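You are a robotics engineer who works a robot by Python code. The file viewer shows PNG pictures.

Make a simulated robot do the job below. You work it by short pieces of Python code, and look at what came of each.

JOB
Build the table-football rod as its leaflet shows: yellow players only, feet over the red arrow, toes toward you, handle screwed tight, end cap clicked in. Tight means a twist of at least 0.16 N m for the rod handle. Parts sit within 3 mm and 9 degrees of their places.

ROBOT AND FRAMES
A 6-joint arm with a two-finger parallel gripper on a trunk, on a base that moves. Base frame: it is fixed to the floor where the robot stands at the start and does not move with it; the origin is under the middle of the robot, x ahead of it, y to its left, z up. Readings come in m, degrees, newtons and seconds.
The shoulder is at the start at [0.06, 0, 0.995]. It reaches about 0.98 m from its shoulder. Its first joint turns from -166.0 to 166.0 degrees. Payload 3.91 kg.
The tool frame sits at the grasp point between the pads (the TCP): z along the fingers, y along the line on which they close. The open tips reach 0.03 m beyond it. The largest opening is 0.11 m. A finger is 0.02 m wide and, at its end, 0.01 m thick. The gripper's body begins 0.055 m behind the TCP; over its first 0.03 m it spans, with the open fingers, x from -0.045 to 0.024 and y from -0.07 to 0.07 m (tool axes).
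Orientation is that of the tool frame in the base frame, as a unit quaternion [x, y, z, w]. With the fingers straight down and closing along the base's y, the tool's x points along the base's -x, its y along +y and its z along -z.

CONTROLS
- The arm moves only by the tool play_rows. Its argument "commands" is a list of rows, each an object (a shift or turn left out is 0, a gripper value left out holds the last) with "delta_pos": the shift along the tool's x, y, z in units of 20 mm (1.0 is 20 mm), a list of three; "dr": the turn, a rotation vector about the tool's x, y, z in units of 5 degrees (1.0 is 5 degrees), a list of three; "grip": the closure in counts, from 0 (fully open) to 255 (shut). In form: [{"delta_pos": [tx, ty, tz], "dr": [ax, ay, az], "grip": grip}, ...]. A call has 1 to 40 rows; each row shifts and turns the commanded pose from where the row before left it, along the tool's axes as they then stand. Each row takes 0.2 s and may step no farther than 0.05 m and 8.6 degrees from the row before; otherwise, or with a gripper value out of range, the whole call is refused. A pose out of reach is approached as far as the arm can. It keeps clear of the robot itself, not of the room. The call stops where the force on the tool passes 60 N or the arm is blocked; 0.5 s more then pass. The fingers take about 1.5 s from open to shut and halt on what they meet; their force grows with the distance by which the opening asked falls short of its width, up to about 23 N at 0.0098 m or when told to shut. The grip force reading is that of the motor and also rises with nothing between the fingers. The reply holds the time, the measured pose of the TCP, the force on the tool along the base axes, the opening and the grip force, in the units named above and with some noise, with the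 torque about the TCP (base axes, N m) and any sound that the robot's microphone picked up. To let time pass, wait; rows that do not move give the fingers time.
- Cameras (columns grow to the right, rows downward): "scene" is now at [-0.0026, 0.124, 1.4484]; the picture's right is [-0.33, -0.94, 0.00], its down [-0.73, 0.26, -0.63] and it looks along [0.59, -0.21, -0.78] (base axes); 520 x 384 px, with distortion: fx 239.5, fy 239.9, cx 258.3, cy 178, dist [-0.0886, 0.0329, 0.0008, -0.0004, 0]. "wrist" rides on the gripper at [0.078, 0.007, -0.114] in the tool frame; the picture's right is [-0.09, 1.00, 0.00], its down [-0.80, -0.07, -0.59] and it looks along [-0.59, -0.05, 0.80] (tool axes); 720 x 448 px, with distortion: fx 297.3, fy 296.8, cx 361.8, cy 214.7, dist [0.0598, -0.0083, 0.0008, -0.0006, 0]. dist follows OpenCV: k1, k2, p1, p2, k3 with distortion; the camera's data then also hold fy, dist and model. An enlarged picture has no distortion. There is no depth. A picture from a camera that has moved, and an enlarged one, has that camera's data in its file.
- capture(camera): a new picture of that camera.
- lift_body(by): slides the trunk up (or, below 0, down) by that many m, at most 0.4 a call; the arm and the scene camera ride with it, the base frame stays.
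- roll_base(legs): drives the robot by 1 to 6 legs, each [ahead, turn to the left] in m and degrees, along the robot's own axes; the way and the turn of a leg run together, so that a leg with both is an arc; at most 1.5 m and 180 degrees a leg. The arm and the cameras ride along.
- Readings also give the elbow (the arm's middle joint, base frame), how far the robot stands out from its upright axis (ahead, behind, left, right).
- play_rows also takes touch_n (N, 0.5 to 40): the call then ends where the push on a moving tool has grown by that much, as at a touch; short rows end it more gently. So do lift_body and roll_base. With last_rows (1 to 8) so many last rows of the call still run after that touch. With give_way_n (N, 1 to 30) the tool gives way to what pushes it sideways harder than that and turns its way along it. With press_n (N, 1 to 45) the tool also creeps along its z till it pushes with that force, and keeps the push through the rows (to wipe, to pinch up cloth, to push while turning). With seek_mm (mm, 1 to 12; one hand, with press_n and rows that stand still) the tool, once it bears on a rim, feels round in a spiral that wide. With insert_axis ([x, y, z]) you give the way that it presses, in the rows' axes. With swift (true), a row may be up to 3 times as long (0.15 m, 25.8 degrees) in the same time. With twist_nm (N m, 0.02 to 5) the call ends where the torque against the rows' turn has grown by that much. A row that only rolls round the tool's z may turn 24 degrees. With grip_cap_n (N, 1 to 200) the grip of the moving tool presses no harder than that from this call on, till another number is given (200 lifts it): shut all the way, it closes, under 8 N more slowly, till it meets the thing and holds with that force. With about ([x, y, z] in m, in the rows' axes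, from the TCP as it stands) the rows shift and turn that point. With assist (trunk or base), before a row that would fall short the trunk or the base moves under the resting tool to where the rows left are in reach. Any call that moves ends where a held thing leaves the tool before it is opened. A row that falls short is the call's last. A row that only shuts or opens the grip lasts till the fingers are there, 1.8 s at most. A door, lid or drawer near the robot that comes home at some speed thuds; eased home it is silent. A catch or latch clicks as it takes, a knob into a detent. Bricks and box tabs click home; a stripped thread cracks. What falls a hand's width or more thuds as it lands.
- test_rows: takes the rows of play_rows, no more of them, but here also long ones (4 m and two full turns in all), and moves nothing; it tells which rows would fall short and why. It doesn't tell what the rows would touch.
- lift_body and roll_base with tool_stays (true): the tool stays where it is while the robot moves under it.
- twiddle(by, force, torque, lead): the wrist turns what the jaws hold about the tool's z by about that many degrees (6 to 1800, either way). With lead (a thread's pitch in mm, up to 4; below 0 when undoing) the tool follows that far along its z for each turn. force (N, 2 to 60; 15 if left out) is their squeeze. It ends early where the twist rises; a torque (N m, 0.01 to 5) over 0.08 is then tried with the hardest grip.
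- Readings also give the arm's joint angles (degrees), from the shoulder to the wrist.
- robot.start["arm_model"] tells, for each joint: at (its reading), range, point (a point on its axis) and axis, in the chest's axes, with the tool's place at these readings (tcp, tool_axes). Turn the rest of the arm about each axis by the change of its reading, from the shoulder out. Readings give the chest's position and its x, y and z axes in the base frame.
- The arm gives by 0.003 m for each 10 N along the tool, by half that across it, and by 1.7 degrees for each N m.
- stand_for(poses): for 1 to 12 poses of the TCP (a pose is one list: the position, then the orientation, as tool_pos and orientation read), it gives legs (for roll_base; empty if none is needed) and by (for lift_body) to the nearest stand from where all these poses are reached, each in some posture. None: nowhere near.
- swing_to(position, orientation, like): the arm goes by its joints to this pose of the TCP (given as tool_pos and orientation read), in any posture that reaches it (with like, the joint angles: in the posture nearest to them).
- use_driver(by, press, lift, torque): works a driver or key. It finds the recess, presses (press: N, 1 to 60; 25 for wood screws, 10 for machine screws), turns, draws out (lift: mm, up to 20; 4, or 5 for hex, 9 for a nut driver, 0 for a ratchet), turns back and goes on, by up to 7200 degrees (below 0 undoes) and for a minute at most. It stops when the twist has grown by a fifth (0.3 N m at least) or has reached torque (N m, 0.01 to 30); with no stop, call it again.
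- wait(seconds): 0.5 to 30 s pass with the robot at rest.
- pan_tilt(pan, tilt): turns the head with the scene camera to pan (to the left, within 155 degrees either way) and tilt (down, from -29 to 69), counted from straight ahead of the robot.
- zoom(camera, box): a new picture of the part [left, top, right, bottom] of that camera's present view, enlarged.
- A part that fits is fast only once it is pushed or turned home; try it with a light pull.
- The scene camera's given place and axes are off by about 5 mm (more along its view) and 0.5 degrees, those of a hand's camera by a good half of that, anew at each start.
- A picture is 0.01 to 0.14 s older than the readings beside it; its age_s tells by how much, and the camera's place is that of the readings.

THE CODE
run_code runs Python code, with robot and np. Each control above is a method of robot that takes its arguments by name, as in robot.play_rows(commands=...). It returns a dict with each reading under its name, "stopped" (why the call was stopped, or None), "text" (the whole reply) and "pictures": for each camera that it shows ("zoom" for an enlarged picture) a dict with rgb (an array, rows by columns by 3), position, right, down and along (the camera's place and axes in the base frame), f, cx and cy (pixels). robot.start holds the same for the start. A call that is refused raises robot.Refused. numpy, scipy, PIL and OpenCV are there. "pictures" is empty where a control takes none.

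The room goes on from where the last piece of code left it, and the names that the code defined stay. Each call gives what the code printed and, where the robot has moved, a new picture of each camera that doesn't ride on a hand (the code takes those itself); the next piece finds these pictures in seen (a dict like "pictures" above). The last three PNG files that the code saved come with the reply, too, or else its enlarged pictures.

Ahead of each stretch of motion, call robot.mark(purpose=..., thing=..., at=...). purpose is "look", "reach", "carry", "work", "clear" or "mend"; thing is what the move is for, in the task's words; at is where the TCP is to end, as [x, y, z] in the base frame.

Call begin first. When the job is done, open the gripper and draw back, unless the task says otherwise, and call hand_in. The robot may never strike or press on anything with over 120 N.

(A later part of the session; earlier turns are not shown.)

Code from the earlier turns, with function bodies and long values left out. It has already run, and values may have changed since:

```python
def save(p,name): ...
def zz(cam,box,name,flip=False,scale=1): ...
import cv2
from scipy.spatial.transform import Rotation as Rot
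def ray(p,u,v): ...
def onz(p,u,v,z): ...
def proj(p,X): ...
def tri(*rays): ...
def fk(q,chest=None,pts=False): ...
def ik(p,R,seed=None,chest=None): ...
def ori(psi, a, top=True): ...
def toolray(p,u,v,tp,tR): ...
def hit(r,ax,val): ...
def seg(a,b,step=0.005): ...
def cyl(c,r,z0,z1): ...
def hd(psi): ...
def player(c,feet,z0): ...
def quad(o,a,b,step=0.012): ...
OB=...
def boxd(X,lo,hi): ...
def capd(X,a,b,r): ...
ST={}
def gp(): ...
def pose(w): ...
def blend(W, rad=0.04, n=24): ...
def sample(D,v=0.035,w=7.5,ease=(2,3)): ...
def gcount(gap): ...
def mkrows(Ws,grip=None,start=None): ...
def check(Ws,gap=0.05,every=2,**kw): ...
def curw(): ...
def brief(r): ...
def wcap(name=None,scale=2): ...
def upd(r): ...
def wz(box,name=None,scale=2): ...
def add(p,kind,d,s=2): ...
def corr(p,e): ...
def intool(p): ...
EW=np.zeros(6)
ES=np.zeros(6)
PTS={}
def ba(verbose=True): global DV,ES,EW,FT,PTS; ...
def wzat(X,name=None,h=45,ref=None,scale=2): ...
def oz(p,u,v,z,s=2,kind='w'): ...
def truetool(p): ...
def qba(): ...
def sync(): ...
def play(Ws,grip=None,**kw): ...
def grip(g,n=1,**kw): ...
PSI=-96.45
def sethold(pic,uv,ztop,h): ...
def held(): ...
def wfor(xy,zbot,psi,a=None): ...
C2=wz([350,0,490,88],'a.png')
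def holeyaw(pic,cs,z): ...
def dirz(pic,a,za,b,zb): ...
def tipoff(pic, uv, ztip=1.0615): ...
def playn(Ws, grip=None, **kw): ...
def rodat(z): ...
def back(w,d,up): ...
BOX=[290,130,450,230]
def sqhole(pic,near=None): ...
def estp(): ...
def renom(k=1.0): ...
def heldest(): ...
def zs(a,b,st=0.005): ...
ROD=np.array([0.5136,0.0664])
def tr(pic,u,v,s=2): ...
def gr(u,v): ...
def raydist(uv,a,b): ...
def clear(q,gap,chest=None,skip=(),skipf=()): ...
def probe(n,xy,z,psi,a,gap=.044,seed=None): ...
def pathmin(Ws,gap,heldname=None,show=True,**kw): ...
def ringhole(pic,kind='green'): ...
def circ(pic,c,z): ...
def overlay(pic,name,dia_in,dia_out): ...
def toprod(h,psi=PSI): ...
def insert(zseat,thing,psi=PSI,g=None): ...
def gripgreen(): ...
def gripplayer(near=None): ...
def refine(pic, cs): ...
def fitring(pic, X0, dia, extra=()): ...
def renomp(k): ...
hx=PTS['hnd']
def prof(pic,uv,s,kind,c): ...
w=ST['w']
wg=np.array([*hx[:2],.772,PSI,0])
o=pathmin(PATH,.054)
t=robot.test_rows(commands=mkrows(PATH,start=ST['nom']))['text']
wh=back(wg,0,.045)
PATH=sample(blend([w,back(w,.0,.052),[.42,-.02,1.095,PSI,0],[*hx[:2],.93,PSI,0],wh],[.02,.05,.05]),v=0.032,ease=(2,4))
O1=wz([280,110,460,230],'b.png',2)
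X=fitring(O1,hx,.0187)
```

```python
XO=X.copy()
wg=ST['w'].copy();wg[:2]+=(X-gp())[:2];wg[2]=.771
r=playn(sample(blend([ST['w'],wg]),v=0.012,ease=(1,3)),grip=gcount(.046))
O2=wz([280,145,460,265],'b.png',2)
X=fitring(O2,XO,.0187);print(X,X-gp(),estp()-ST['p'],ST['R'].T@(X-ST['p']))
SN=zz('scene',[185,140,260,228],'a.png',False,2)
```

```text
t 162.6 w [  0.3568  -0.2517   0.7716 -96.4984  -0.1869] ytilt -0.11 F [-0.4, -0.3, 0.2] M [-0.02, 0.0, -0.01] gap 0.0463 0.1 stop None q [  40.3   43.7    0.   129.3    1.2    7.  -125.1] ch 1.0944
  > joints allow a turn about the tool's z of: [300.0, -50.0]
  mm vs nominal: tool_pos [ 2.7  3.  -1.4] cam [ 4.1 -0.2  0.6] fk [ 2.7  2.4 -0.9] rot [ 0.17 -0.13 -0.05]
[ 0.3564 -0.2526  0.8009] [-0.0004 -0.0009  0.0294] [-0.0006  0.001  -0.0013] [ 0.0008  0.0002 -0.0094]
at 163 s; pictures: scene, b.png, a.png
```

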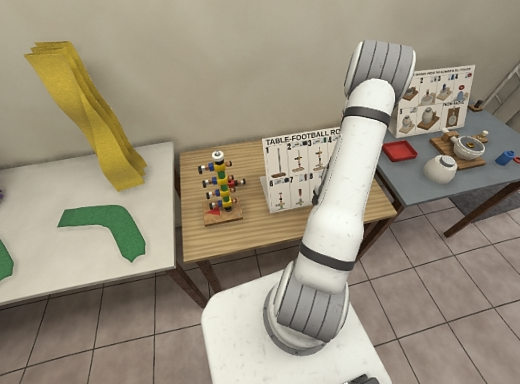

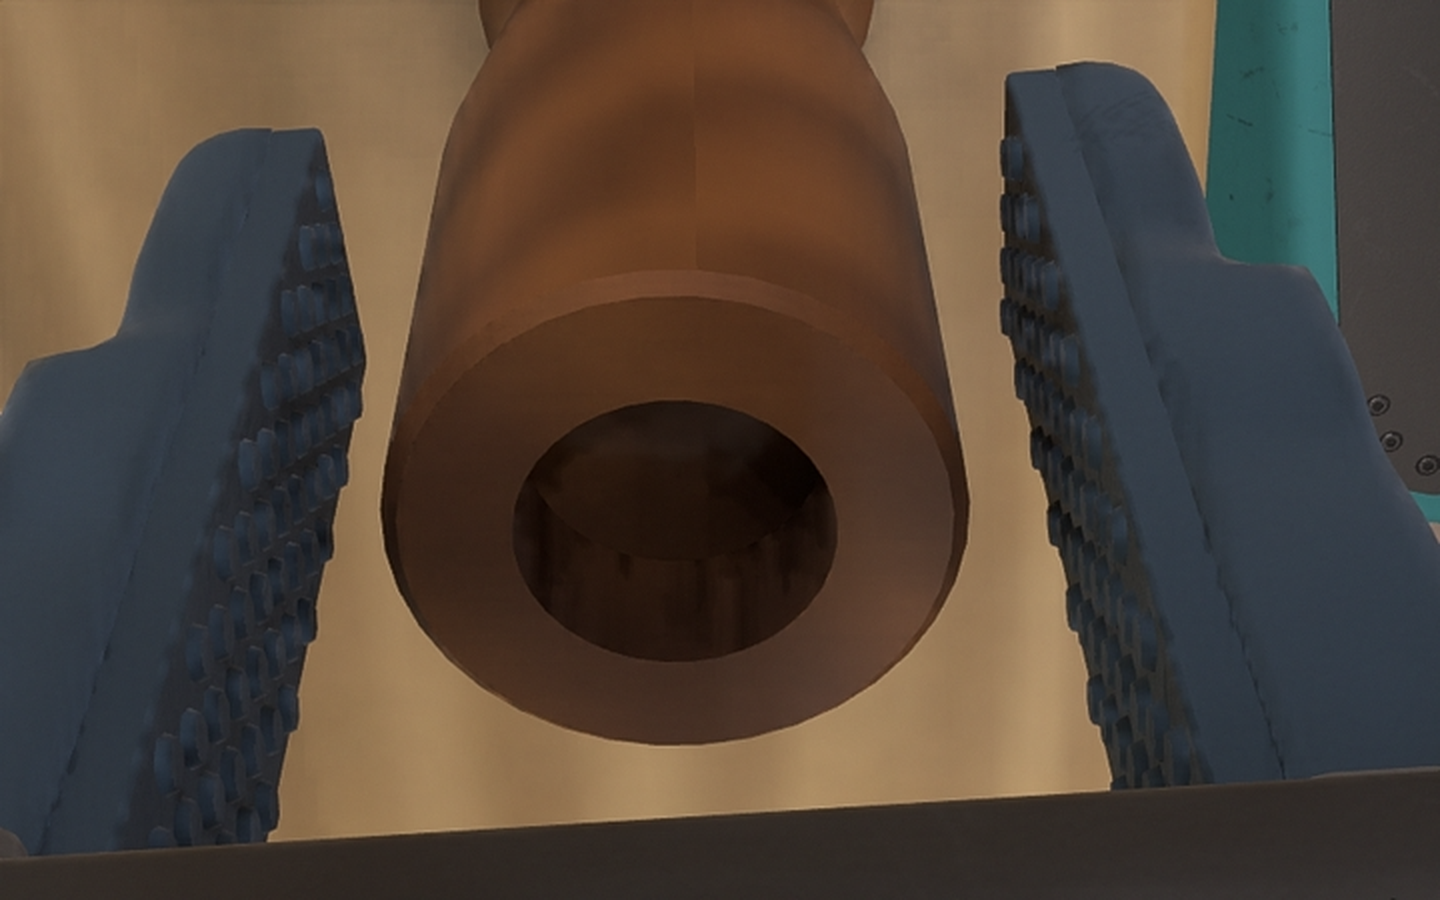

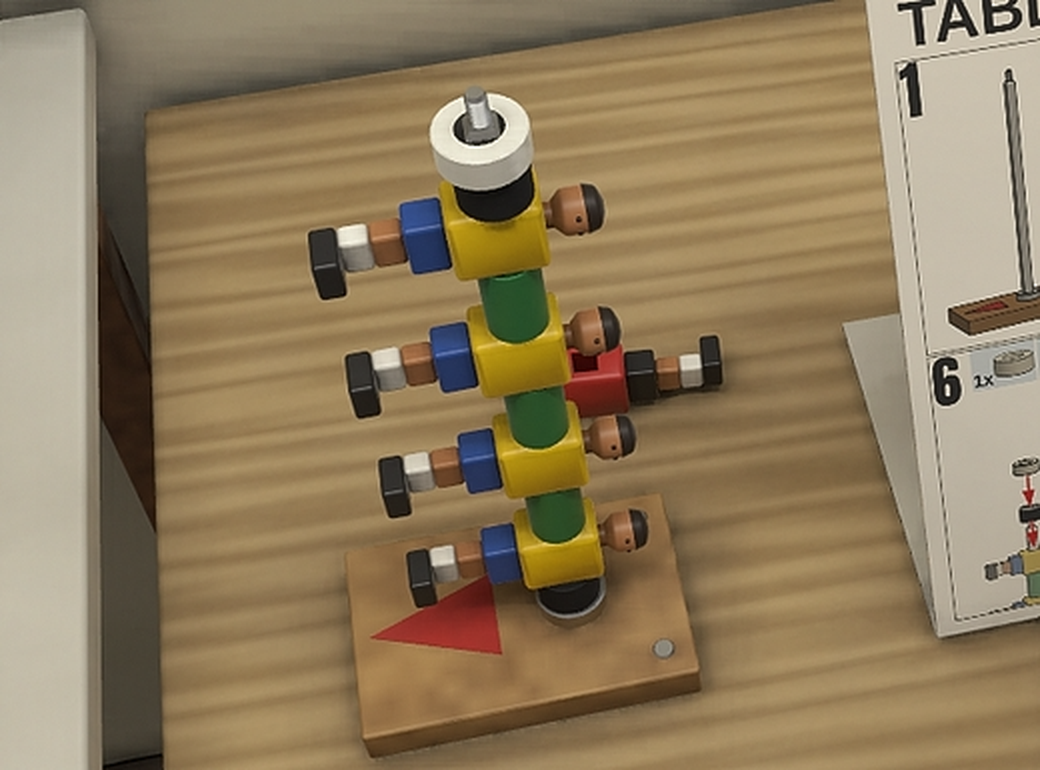

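```python
grip(255);O3=wz([280,145,460,265]);X=fitring(O3,[*gp()[:2],gp()[2]+.029],.01875);print(ST['R'].T@(X-ST['p']))
sethold(O3,proj(corr(O3,EW),X)*2+.5,X[2],.080)
OB.pop('handle');w=ST['w'];PH=-14
def tophand(z,psi=PH): return wfor(ROD,z,psi,0)
PATH=sample(blend([w,back(w,0,.06),[.385,-.17,1.03,-70,0],[.45,-.04,1.15,-35,0],tophand(1.088)+[-.02,-.035,0,-6,0],tophand(1.088),tophand(1.0665)],[.02,.06,.05,.02,.012]),v=0.033,ease=(3,5))
o=pathmin(PATH[:-2],.034,'ring');t=robot.test_rows(commands=mkrows(PATH,start=ST['nom']))['text'];print(t)
if o[0][0]>.012 and 'every row' in t:
    renomp(.7)
    robot.mark(purpose='carry',thing='rod handle',at=pose(tophand(1.046))[0].tolist())
    r=playn(PATH);b=heldest();O4=wz([270,60,450,172]);overlay(O4,'b.png',.0187,.0335)
    O5=wz([280,145,460,265]);X=fitring(O5,[*gp()[:2],gp()[2]+.029],.01875);print(ST['R'].T@(X-ST['p']))
    SO=zz('scene',[190,120,250,180],'a.png',False,2)
```

```text
t 163.4 w [  0.3563  -0.2514   0.7713 -96.4773  -0.1644] ytilt -0.12 F [0.0, -0.4, 0.6] M [-0.01, 0.0, 0.0] gap 0.0327 23.0 stop None q [  40.4   43.7    0.   129.3    1.1    6.9 -125.1] ch 1.0944
  > mean force: [0.08, -0.09, 0.34]
  > joints allow a turn about the tool's z of: [300.0, -50.0]
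[ 0.0009 -0.0001 -0.0093]
hold [ 0.0009 -0.0001 -0.0093] [-0.0029 -0.0021 -1.    ] offset from gp [-0.0001 -0.001   0.0293]
21 rows; q min [  -8.    0.    0.  105.   -0.    8. -158.] max [  41.   42.    0.  133.    0.   65. -124.] max dq/row [4. 5. 0. 3. 0. 5. 2.]
[(0.02, 'rod', 'HELD', 20.0), (0.037, 'WH', 'HELD', 20.0), (0.048, 'table', 'finger', 0.0), (0.051, 'B2', 'HELD', 20.0), (0.058, 'leaflet', 'HELD', 0.0), (0.061, 'rod', 'finger', 20.0), (0.062, 'leaflet', 'finger', 0.0), (0.067, 'cap', 'HELD', 0.0)]
every row is in reach
t 168.4 w [  0.5101   0.0678   1.1173 -14.1567  -0.112 ] ytilt -0.25 F [0.1, -0.4, -0.4] M [0.0, 0.02, 0.04] gap 0.0327 22.7 stop None q [  -8.5   10.4    0.   107.4    0.3   62.1 -157.6] ch 1.0944
  > joints allow a turn about the tool's z of: [330.0, -10.0]
  mm vs nominal: tool_pos [-3.4  1.3  1. ] cam [-2.4  0.9  0.1] fk [-2.6  1.7 -0.1] rot [ 0.27  0.05 -0.16]
held bottom [0.511  0.0671 1.0667] off rod mm [-2.6  0.7] axis [-0.0014 -0.002   1.    ]
[ 0.0008 -0.0001 -0.0092]
at 168 s; pictures: scene, b.png, a.png
```

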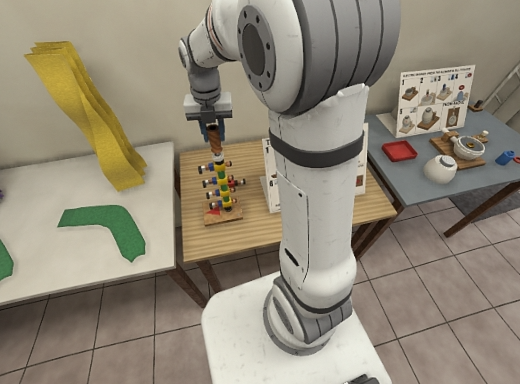

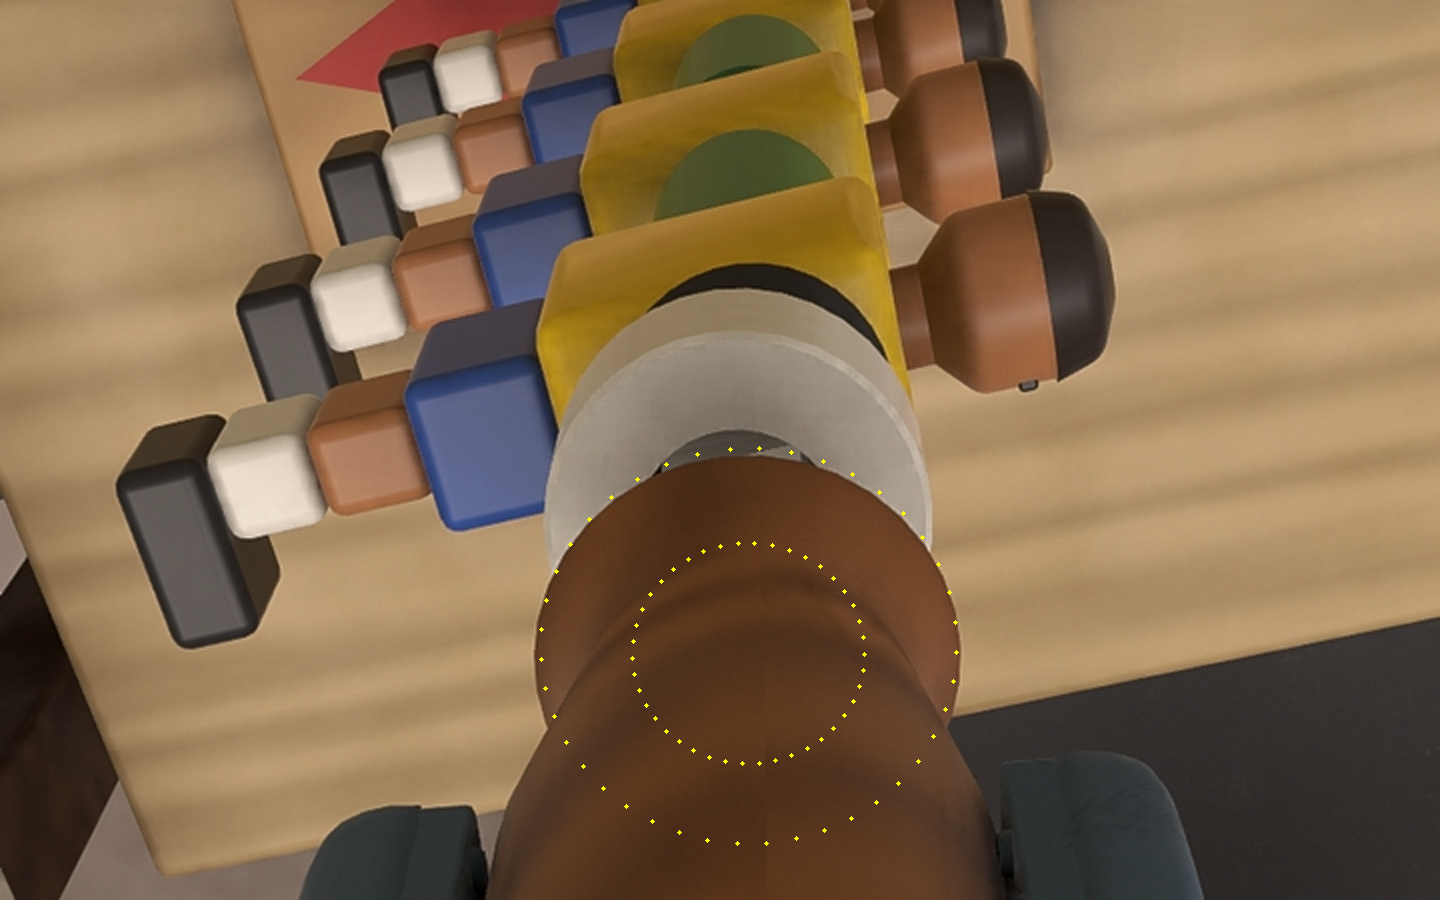

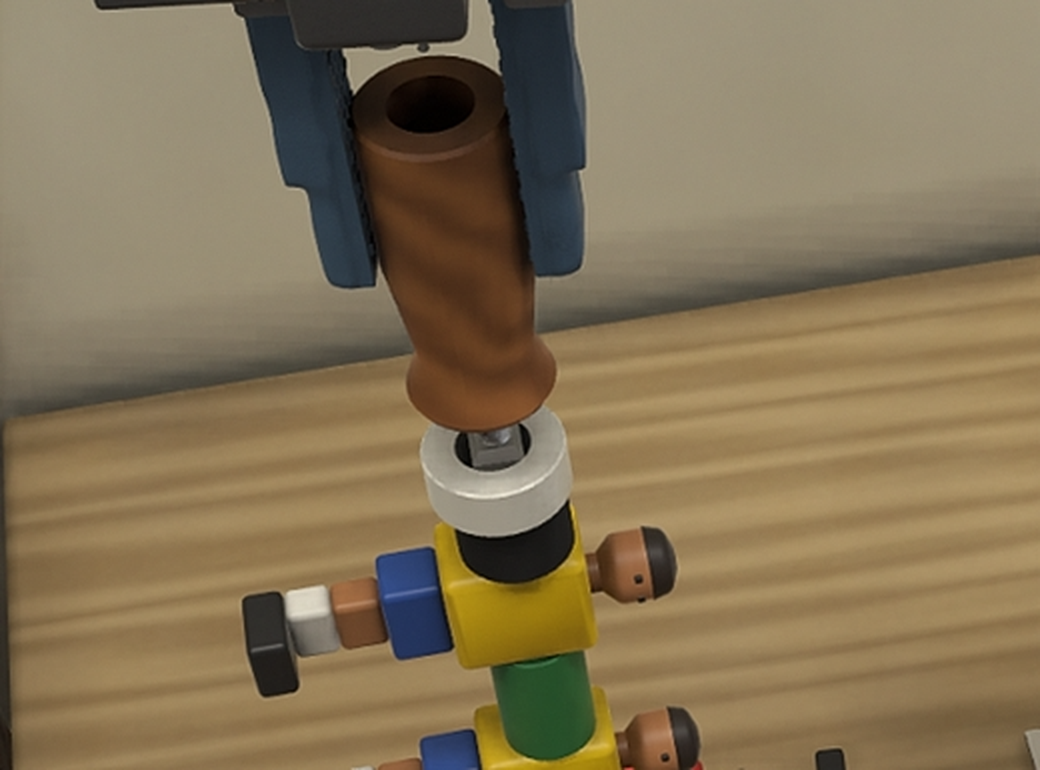

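```python
def fitpts(pic,pts,z):
    X=np.array([oz(pic,*uv,z) for uv in pts])[:,:2]
    s=np.linalg.lstsq(np.c_[2*X,np.ones(len(X))],(X**2).sum(1),rcond=None)[0];return s[:2],round(2*np.sqrt(s[2]+s[:2]@s[:2]),5)
print(held(),estp()-ST['p'])
for z in (1.0425,1.0435,1.0445): print('ring',z,fitpts(O4,[(544,535),(932,520),(738,331),(600,388),(880,390)],z),fitpts(O4,[(657,466),(735,430),(812,460)],z+.001))
for z in (1.0667,1.068,1.069): print('flange',z,fitpts(O4,[(534,657),(961,650),(748,455),(600,512),(900,514)],z))
```

```text
(array([0.511 , 0.0675, 1.1466]), array([0.5111, 0.0676, 1.0666]), array([-0.0014, -0.002 ,  1.    ])) [-0.0001 -0.0006  0.0001]
ring 1.0425 (array([0.5129, 0.0681]), np.float64(0.03428)) (array([0.5128, 0.0682]), np.float64(0.01868))
ring 1.0435 (array([0.5133, 0.0679]), np.float64(0.03411)) (array([0.5131, 0.068 ]), np.float64(0.01859))
ring 1.0445 (array([0.5136, 0.0678]), np.float64(0.03395)) (array([0.5135, 0.0679]), np.float64(0.0185))
flange 1.0667 (array([0.5102, 0.068 ]), np.float64(0.03446))
flange 1.068 (array([0.5107, 0.0678]), np.float64(0.03422))
flange 1.069 (array([0.5111, 0.0676]), np.float64(0.03403))
at 168 s; pictures: none, as the robot has not moved
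```

```python
w=ST['w'].copy();base=w+[.0027,-.0001,0,0,0]
p,R=ST['nom'];ST['nom']=(p,Rot.from_rotvec(.6*Rot.from_matrix(ST['R']@R.T).as_rotvec()).as_matrix()@R)
PATH=[base+[0,0,-d,0,0] for d in (.0005,.002,.004,.006,.008,.010,.012,.014,.016,.018,.020)]
r=playn(PATH,touch_n=5);b=heldest()
O4=wz([270,60,450,172]);overlay(O4,'b.png',.0187,.034);SO=zz('scene',[190,120,250,180],'a.png',False,2)
```

```text
t 170.9 w [  0.5125   0.0677   1.1039 -13.9564   0.0545] ytilt 0.0 F [-0.8, 0.1, 0.2] M [-0.02, -0.01, -0.04] gap 0.0324 23.3 stop stopped in row 10: the force on the tool changed by as much as was asked; the commanded pose now lies on the row's line, as far along as the tool got q [  -8.5   11.5    0.   108.3    0.    60.  -157.6] ch 1.0944
  > joints allow a turn about the tool's z of: [330.0, -10.0]
  > stopped in row 10: the force on the tool changed by as much as was asked; the commanded pose now lies on the row's line, as far along as the tool got
  mm vs nominal: tool_pos [-3.   1.6  5.6] cam [-2.7  1.   6.8] fk [-2.5  1.2  5.8] rot [-0.01 -0.05  0.04]
held bottom [0.5139 0.0666 1.0524] off rod mm [0.3 0.2] axis [-0.0032  0.0029  1.    ]
at 171 s; pictures: scene, b.png, a.png
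```

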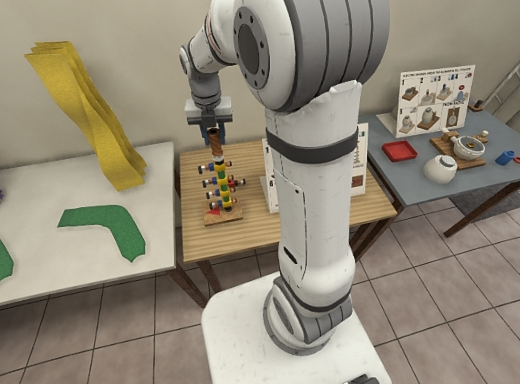

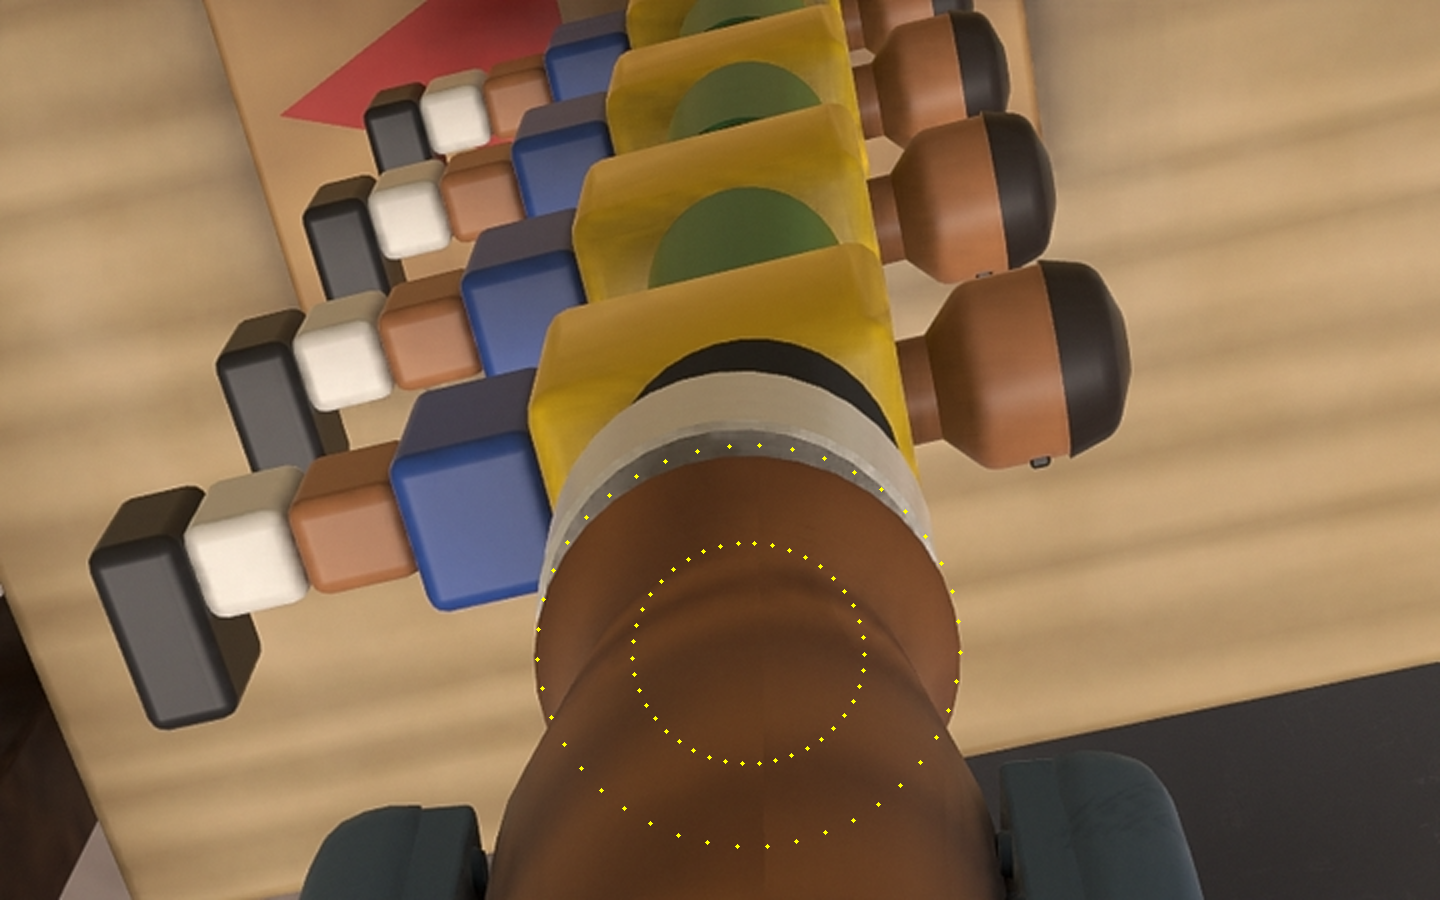

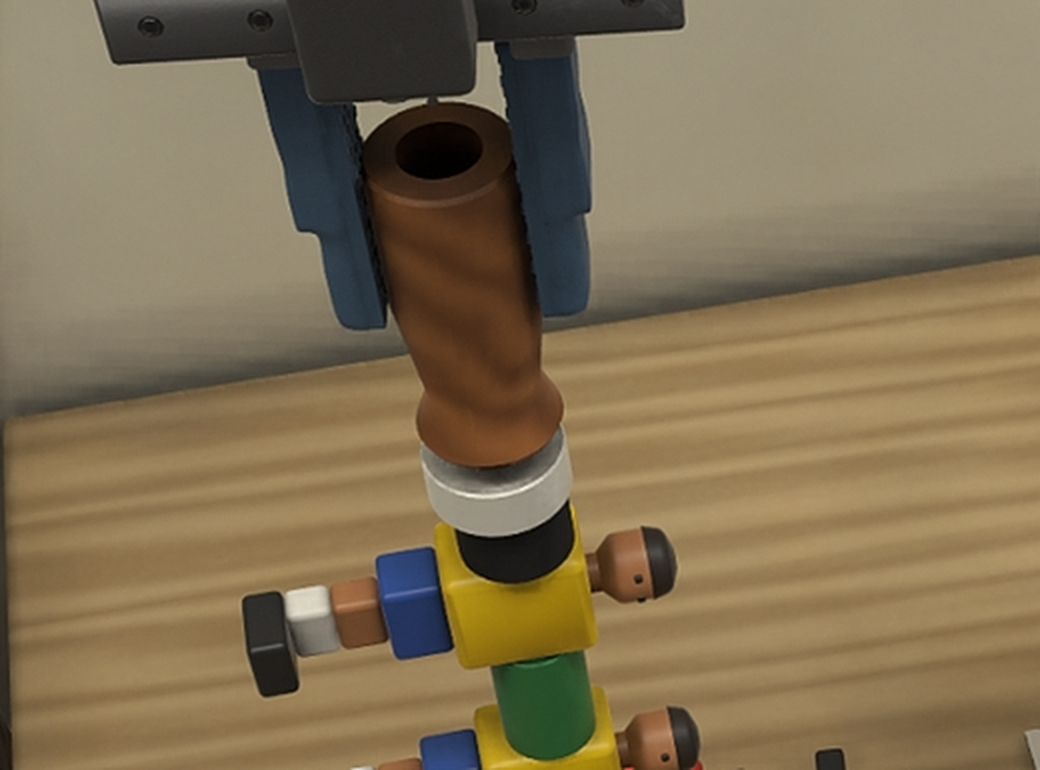

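```python
robot.mark(purpose='work',thing='rod handle',at=(estp()-[0,0,.006]).tolist())
def turn(steps,**kw):
    rows=[{'dr':[0,0,s/5]} for s in steps]
    r=upd(robot.play_rows(commands=rows,**kw));ST['tp']=ST['p'].copy();sync();brief(r);heldest();return r
r=turn([6,10]+[12]*12,press_n=5,twist_nm=.16,about=[.0008,0,0])
O4=wz([270,60,450,172],'b.png',1);SO=zz('scene',[190,120,250,180],'a.png',False,2)
```

```text
t 174.2 w [   0.5147    0.0662    1.1034 -173.8383   -0.0429] ytilt -0.14 F [1.8, -0.6, 3.4] M [0.01, 0.05, 0.08] gap 0.0324 23.1 stop None q [ -8.6  12.    0.  107.8  -0.2  60.2   2.5] ch 1.0944
  > joints allow a turn about the tool's z of: [170.0, -170.0]
held bottom [0.514  0.0663 1.0522] off rod mm [ 0.4 -0.1] axis [0.0021 0.0007 1.    ]
at 174 s; pictures: scene, b.png, a.png
```

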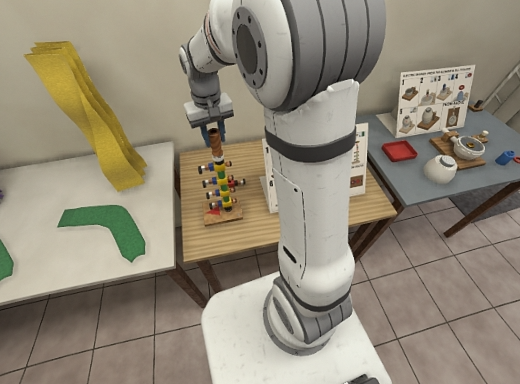

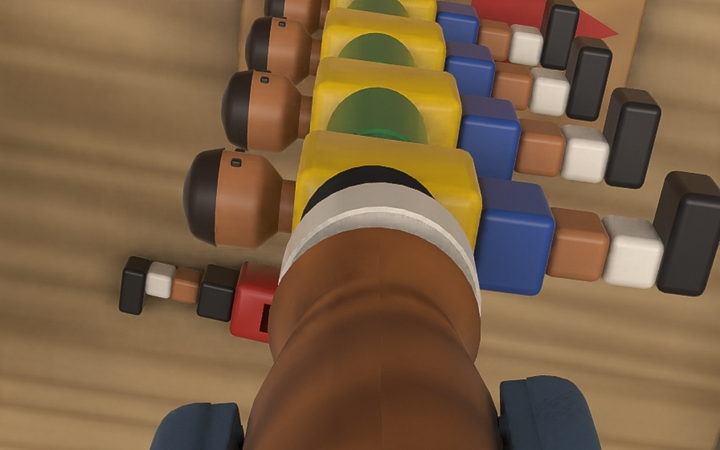

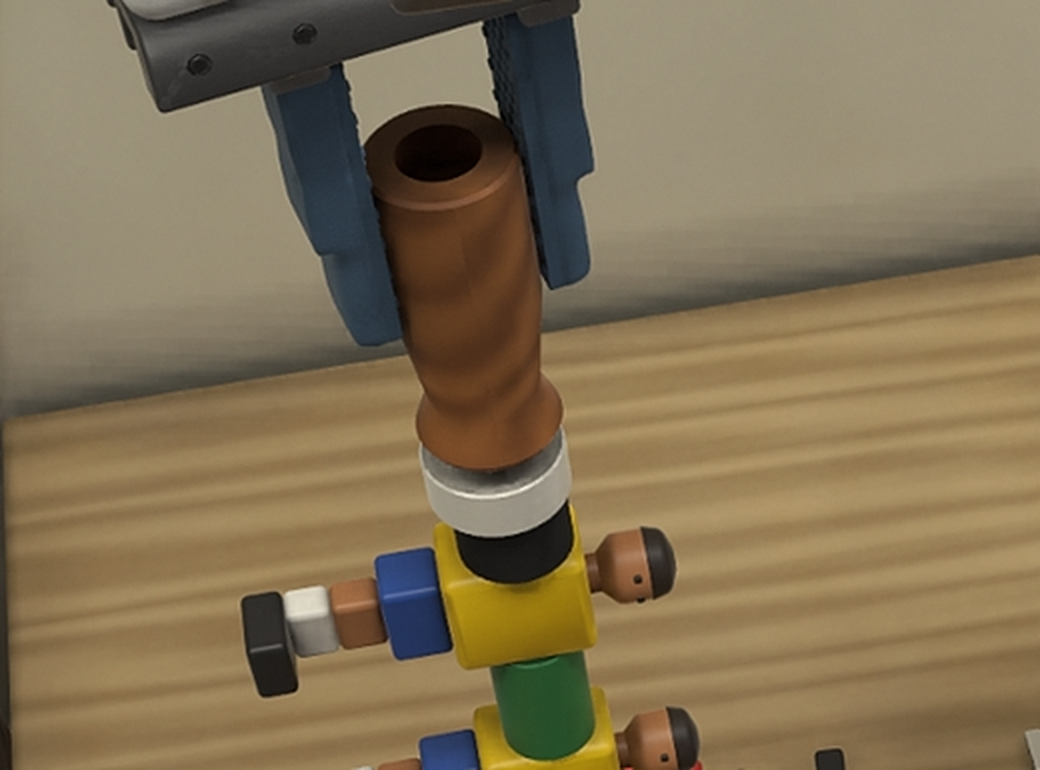

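```python
def holev(p):
    g=p['rgb'].astype(float).sum(2)[40:130,185:260];m=g<75
    n,lab,st,c=cv2.connectedComponentsWithStats(m.astype(np.uint8));i=1+np.argmax(st[1:,4]);return (c[i]+[185,40])*2,st[i,4]
print(holev(SO),(proj(corr(SO,ES),[*ROD,1.131])-proj(corr(SO,ES),[*ROD,1.132]))*2)
r=turn([6,10]+[12]*12,press_n=5,twist_nm=.14,about=[.0008,0,0])
SO=zz('scene',[190,120,250,180],'a.png',False,2);print(holev(SO))
```

```text
(array([450.0232, 146.695 ]), np.int32(1295)) [0.7292 3.6869]
t 177.4 w [ 0.5126  0.0667  1.1027 26.2723 -0.0724] ytilt 0.17 F [-1.6, -2.7, 2.1] M [-0.01, 0.02, 0.02] gap 0.0325 22.8 stop None q [ -8.5  11.7   0.  108.3  -0.2  60.  162.3] ch 1.0944
  > joints allow a turn about the tool's z of: [10.0, -330.0]
held bottom [0.514  0.0664 1.0513] off rod mm [ 0.4 -0. ] axis [-0.0037  0.0038  1.    ]
(array([436.7952, 153.6663]), np.int32(1001))
at 177 s; pictures: scene, a.png
```

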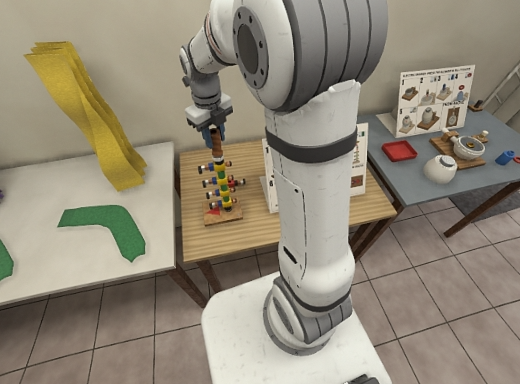

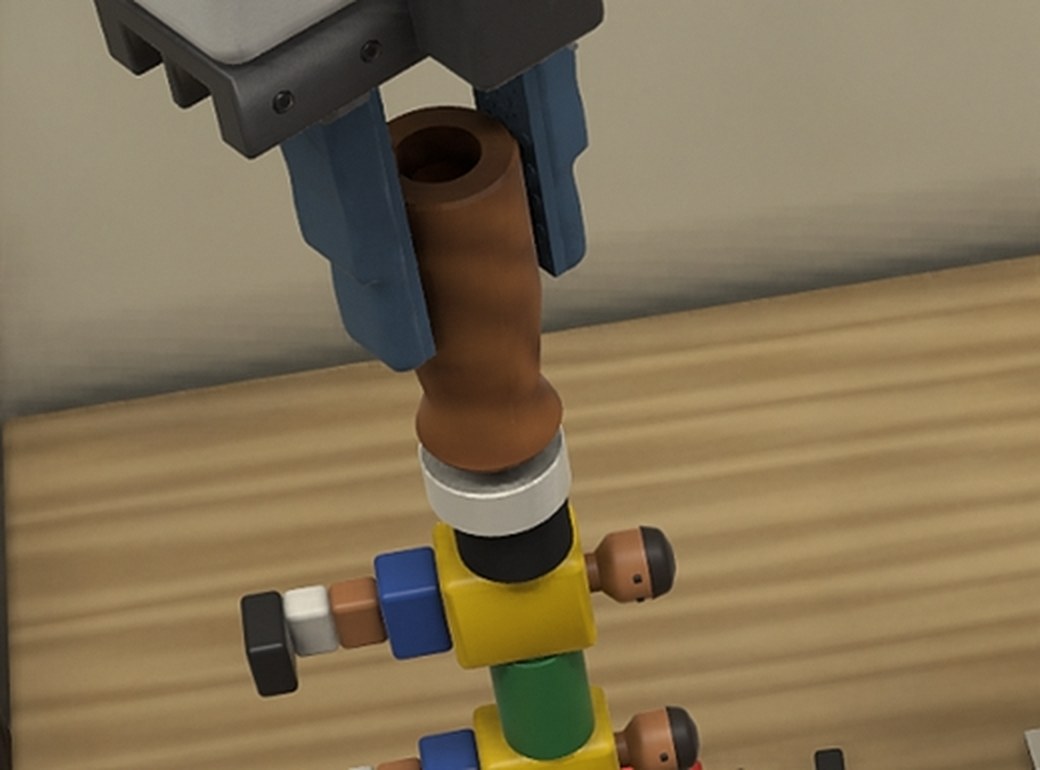

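```python
def rawplay(rows,**kw):
    r=upd(robot.play_rows(commands=rows,**kw));ST['tp']=ST['p'].copy();sync();brief(r);return r
def windback(deg,dx=0):
    n=int(np.ceil((deg-24)/23.5));st=[12]+[(deg-24)/n]*n+[12]
    rows=[{'grip':int(gcount(.043))}]+[{'dr':[0,0,-s/5]} for s in st];rows[1]['delta_pos']=[dx/.02,0,0]
    return rawplay(rows)
def handleoff():
    O5=wz([280,145,460,265]);X=fitring(O5,[*gp()[:2],gp()[2]+.029],.01875);L=ST['R'].T@(X-ST['p']);print('handle in tool',L,'top z',X[2]+(estp()-ST['p'])[2]);return L
def stroke(deg,sp=16,**kw):
    n=int(np.ceil((deg-8)/sp));st=[8]+[(deg-8)/n]*n
    return rawplay([{'dr':[0,0,s/5],'delta_pos':[0,0,s/360*1.3/20]} for s in st],**kw)
r=windback(324,.0008);L=handleoff()
if np.abs(L[:2]).max()<.0015:
    r=rawplay([{'grip':255}],grip_cap_n=9)
    r=stroke(324,twist_nm=.12);handleoff()
SO=zz('scene',[190,120,250,180],'a.png',False,2);print(holev(SO))
```

```text
t 181.9 w [ 0.5128  0.0665  1.0997 -9.7857  0.1844] ytilt 0.03 F [-0.6, 0.0, 0.4] M [-0.02, -0.01, -0.01] gap 0.0435 0.0 stop None q [  -8.6   11.7    0.   108.6    0.    59.4 -161.6] ch 1.0944
  > joints allow a turn about the tool's z of: [330.0, -10.0]
handle in tool [ 0.0008  0.0008 -0.0109] top z 1.130769793765026
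t 183.1 w [ 0.5123  0.0658  1.0996 -9.711   0.1704] ytilt 0.07 F [-0.7, -2.6, 0.2] M [0.01, 0.03, 0.0] gap 0.0334 8.6 stop None q [  -8.6   11.7    0.   108.7   -0.1   59.4 -161.7] ch 1.0944
  > mean force: [-0.48, -1.02, 0.1]
  > joints allow a turn about the tool's z of: [330.0, -10.0]
t 187.8 w [ 0.5131  0.0666  1.0988 25.9024 -0.14  ] ytilt 0.21 F [-0.2, -5.3, 1.9] M [0.06, 0.05, 0.01] gap 0.0327 7.9 stop None q [ -8.6  12.    0.  108.4  -0.2  59.7 162.8] ch 1.0942
  > joints allow a turn about the tool's z of: [10.0, -330.0]
handle in tool [ 0.0001 -0.     -0.0108] top z 1.1292193995736302
(array([435.7257, 158.9089]), np.int32(999))
at 188 s; pictures: scene, a.png
```

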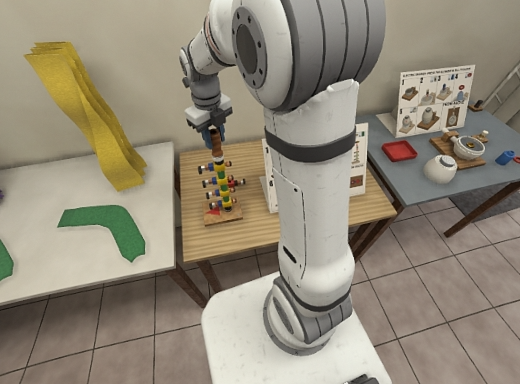

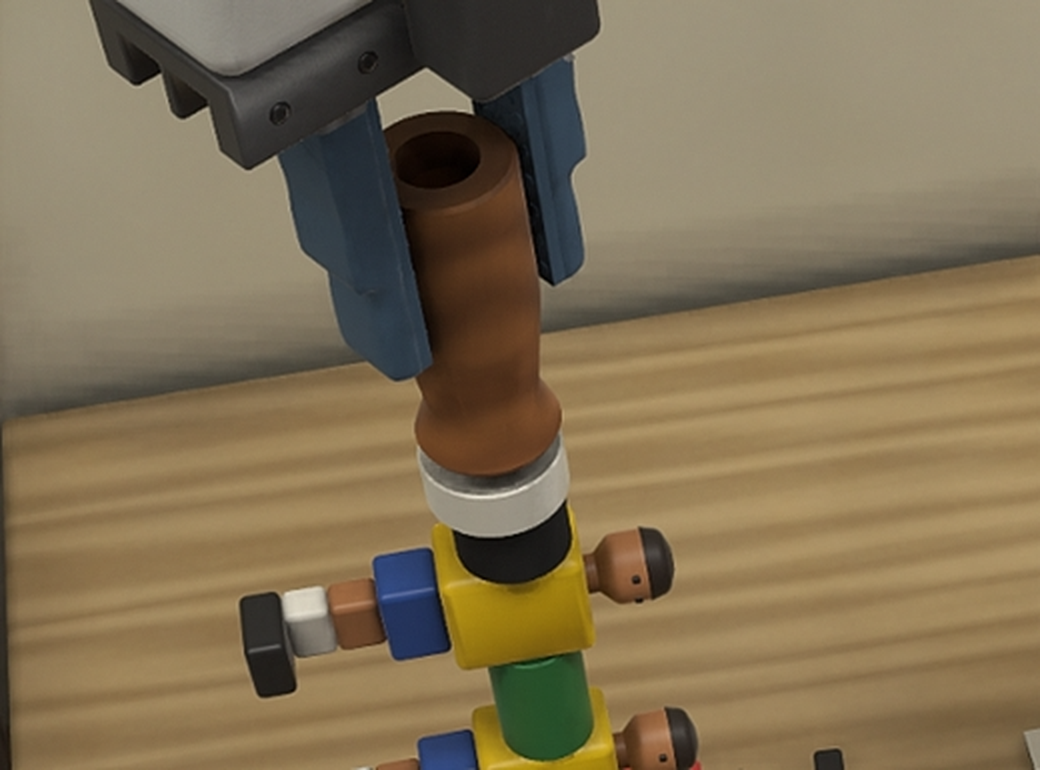

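```python
def windback(deg,dw=(0,0,0)):
    n=int(np.ceil((deg-24)/23.5));st=[12]+[(deg-24)/n]*n+[12]
    rows=[{'grip':int(gcount(.043))}]+[{'dr':[0,0,-s/5]} for s in st];rows[1]['delta_pos']=(ST['R'].T@np.array(dw)/.02).tolist()
    return rawplay(rows)
def stroke(deg,sp=16,dt=(0,0,0),**kw):
    n=int(np.ceil((deg-8)/sp));st=[8]+[(deg-8)/n]*n
    rows=[{'dr':[0,0,s/5],'delta_pos':[0,0,s/360*1.5/20]} for s in st];rows[0]['delta_pos']=(np.array(rows[0]['delta_pos'])+np.array(dt)/.02).tolist()
    return rawplay(rows,**kw)
r=windback(324,(.0003,-.0011,0));L=handleoff()
SP=zz('scene',[185,140,260,228],'b.png',False,2)
if np.abs(L[:2]).max()<.0015:
    r=rawplay([{'grip':255}],grip_cap_n=9)
    r=stroke(324,dt=(L[0]*.5,L[1]*.5,0),twist_nm=.12);handleoff()
SO=zz('scene',[190,120,250,180],'a.png',False,2);print(holev(SO))
```

```text
t 192.6 w [ 0.5135  0.0658  1.0976 -9.5212  0.125 ] ytilt 0.18 F [0.0, -0.4, -0.4] M [0.01, 0.0, 0.03] gap 0.0428 0.1 stop None q [  -8.5   11.9    0.   108.7   -0.2   59.2 -161.9] ch 1.0955
  > joints allow a turn about the tool's z of: [330.0, -10.0]
handle in tool [ 0.0002 -0.0002 -0.0121] top z 1.1301152768327183
t 194.2 w [ 0.5133  0.0663  1.0976 -9.8564  0.1465] ytilt 0.11 F [-0.9, 0.9, -0.1] M [-0.03, 0.01, 0.03] gap 0.0332 9.1 stop None q [  -8.5   11.9    0.   108.7   -0.2   59.2 -161.6] ch 1.0955
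  > mean force: [-0.32, 0.1, 0.19]
  > joints allow a turn about the tool's z of: [330.0, -10.0]
t 199.3 w [ 0.5135  0.0666  1.0965 26.1953 -0.1025] ytilt 0.16 F [0.4, -0.4, 3.4] M [-0.01, 0.03, -0.02] gap 0.0332 8.7 stop None q [ -8.5  12.1   0.  108.7  -0.1  59.2 162.2] ch 1.0956
  > joints allow a turn about the tool's z of: [10.0, -330.0]
handle in tool [ 0.0001 -0.     -0.0123] top z 1.1285254710213155
(array([452.6467, 153.6836]), np.int32(1302))
at 199 s; pictures: scene, b.png, a.png
```

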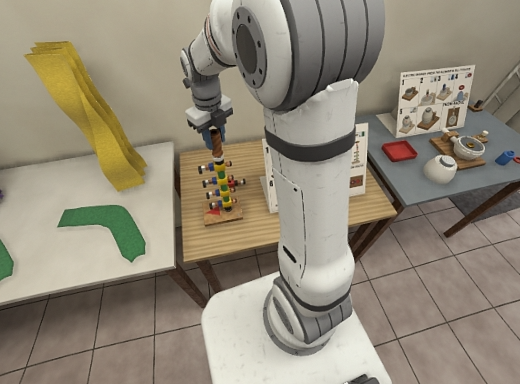

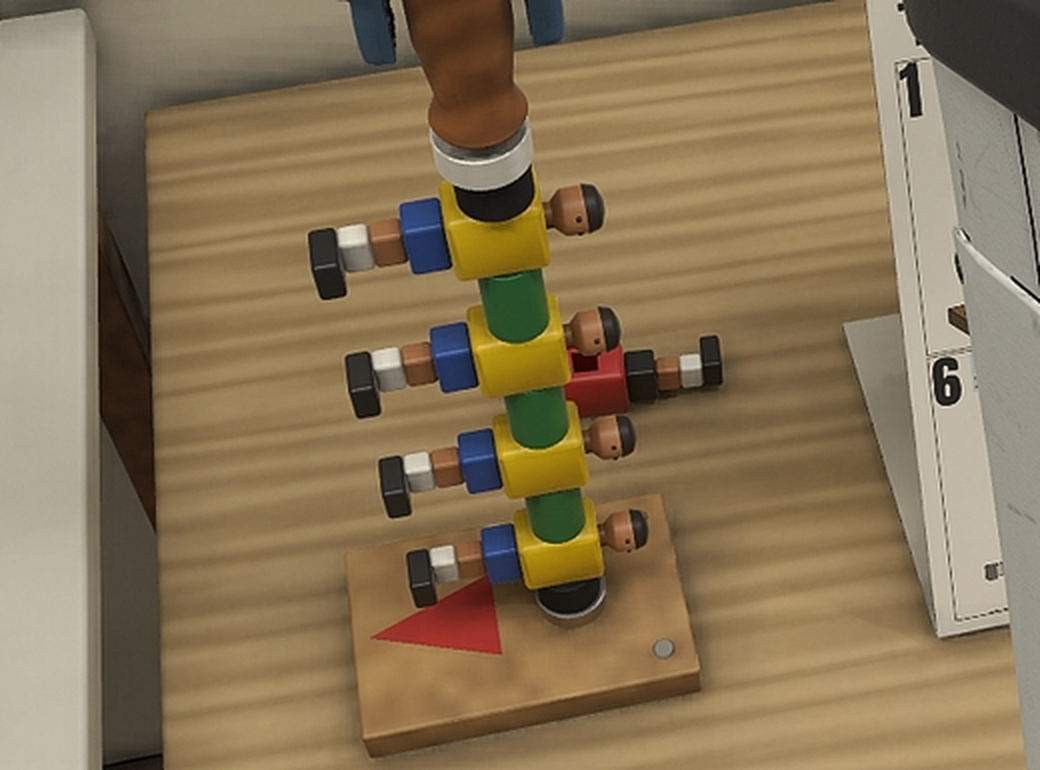

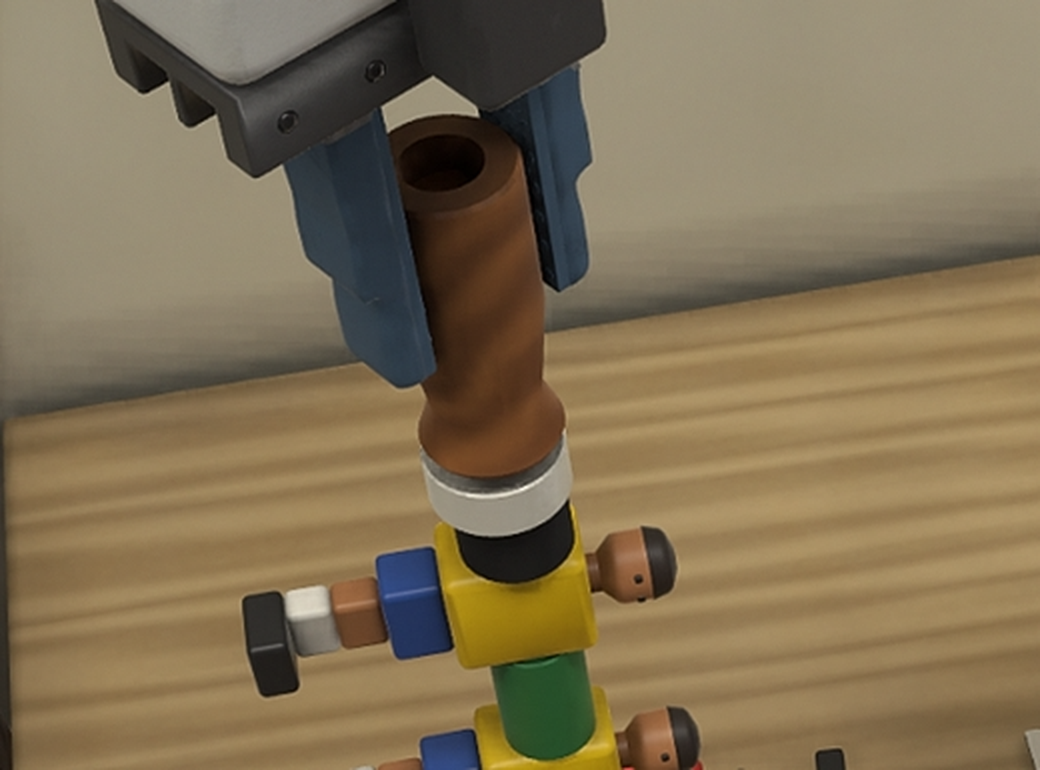

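```python
def stroke(deg,sp=16,dt=(0,0,0),**kw):
    n=int(np.ceil((deg-8)/sp));st=[8]+[(deg-8)/n]*n
    rows=[{'dr':[0,0,s/5],'delta_pos':[0,0,s/360*1.25/20]} for s in st];rows[0]['delta_pos']=(np.array(rows[0]['delta_pos'])+np.array(dt)/.02).tolist()
    return rawplay(rows,**kw)
r=windback(324,(0,0,.0015));L=handleoff()
if np.abs(L[:2]).max()<.0015:
    r=rawplay([{'grip':255}],grip_cap_n=9)
    r=stroke(324,sp=14,dt=(L[0]*.5,L[1]*.5,0),twist_nm=.12);handleoff()
SO=zz('scene',[190,120,250,180],'a.png',False,2);print(holev(SO))
```

```text
t 203.3 w [ 0.5133  0.0682  1.0969 -9.4174  0.1841] ytilt 0.14 F [-0.2, 0.2, 0.0] M [0.03, 0.02, -0.01] gap 0.0432 0.0 stop None q [  -8.6   12.     0.   108.6   -0.2   59.2 -161.9] ch 1.0955
  > joints allow a turn about the tool's z of: [330.0, -10.0]
handle in tool [-0.0004  0.0005 -0.011 ] top z 1.128607082242939
t 204.8 w [ 0.5137  0.0666  1.0971 -9.7786  0.0874] ytilt 0.23 F [-1.0, -0.2, 0.1] M [0.0, 0.0, -0.03] gap 0.0336 9.0 stop None q [  -8.5   12.1    0.   108.6   -0.1   59.2 -161.7] ch 1.0955
  > mean force: [-0.18, -0.69, 0.17]
  > joints allow a turn about the tool's z of: [330.0, -10.0]
t 210.3 w [ 0.5151  0.0665  1.097  26.3824 -0.1835] ytilt 0.28 F [-1.4, 1.0, -0.3] M [0.01, 0.07, -0.01] gap 0.0336 9.2 stop None q [ -8.6  12.1   0.  108.6  -0.3  59.2 162.3] ch 1.0955
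  > joints allow a turn about the tool's z of: [10.0, -330.0]
handle in tool [-0.0005 -0.     -0.0114] top z 1.1280763157323126
(array([452.3469, 157.0724]), np.int32(1326))
at 210 s; pictures: scene, a.png
```

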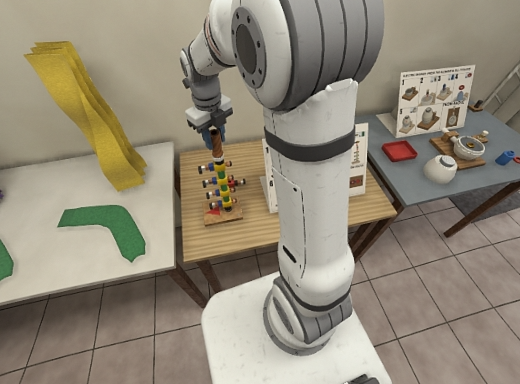

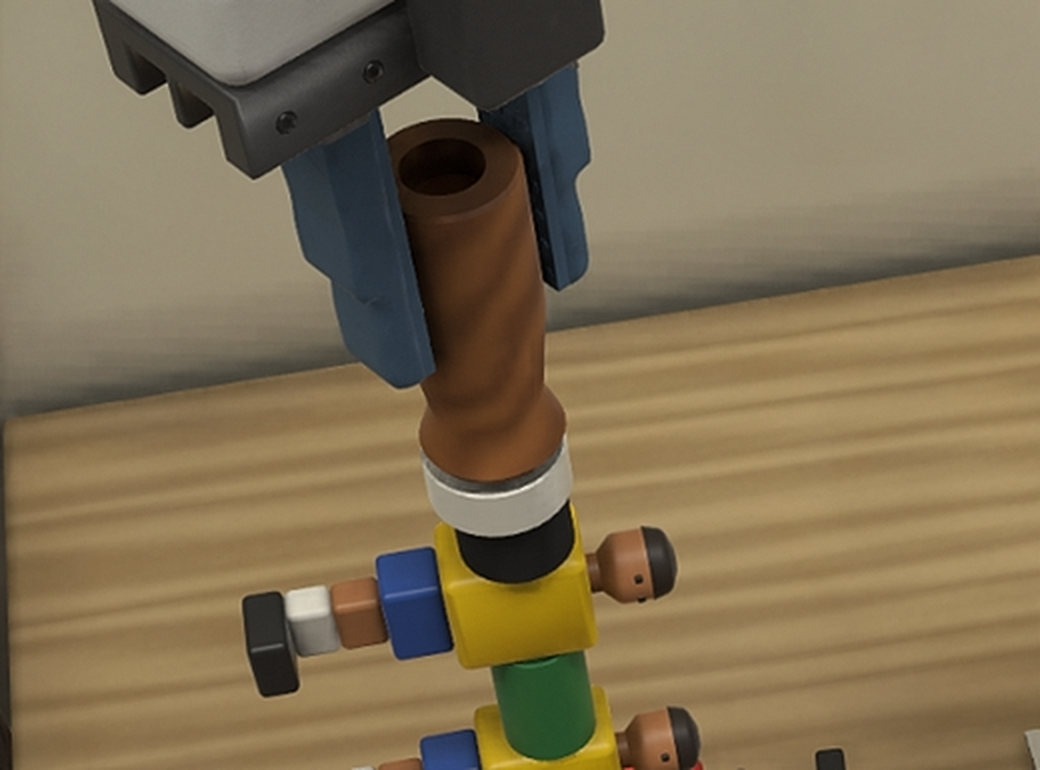

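```python
r=windback(324,(0,0,0));L=handleoff()
if np.abs(L[:2]).max()<.0015:
    r=rawplay([{'grip':255}],grip_cap_n=9)
    r=stroke(324,sp=14,dt=(L[0]*.5,L[1]*.5,0),twist_nm=.12);handleoff()
SO=zz('scene',[190,120,250,180],'a.png',False,2);print(holev(SO))
```

```text
t 214.6 w [ 0.5134  0.066   1.0984 -9.6278  0.0788] ytilt 0.09 F [-0.1, 1.0, -0.8] M [-0.01, -0.01, 0.02] gap 0.0426 0.0 stop None q [  -8.4   12.1    0.   108.4   -0.1   59.4 -162. ] ch 1.0955
  > joints allow a turn about the tool's z of: [330.0, -10.0]
handle in tool [-0.0013 -0.0006 -0.0094] top z 1.1276881448389187
t 215.7 w [ 0.5145  0.0653  1.0998 -9.5725  0.0612] ytilt 0.04 F [0.7, 2.8, 1.1] M [0.02, 0.01, 0.0] gap 0.0337 8.9 stop None q [  -8.4   12.     0.   108.3    0.    59.5 -162.1] ch 1.0955
  > mean force: [0.06, 0.98, 0.19]
  > joints allow a turn about the tool's z of: [330.0, -10.0]
t 218.6 w [   0.5132    0.067     1.0995 -152.8106   -0.2897] ytilt -0.05 F [0.1, 0.3, 0.1] M [0.04, 0.02, -0.13] gap 0.0327 8.5 stop stopped in row 12: the torque grew by the amount asked; the commanded pose is now the measured one q [ -8.4  11.9   0.  108.7   0.   59.3 -18.8] ch 1.0955
  > joints allow a turn about the tool's z of: [190.0, -150.0]
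  > stopped in row 12: the torque grew by the amount asked; the commanded pose is now the measured one
handle in tool [-0.0009 -0.     -0.0091] top z 1.127708186336727
(array([441.4323, 167.473 ]), np.int32(983))
at 219 s; pictures: scene, a.png
```

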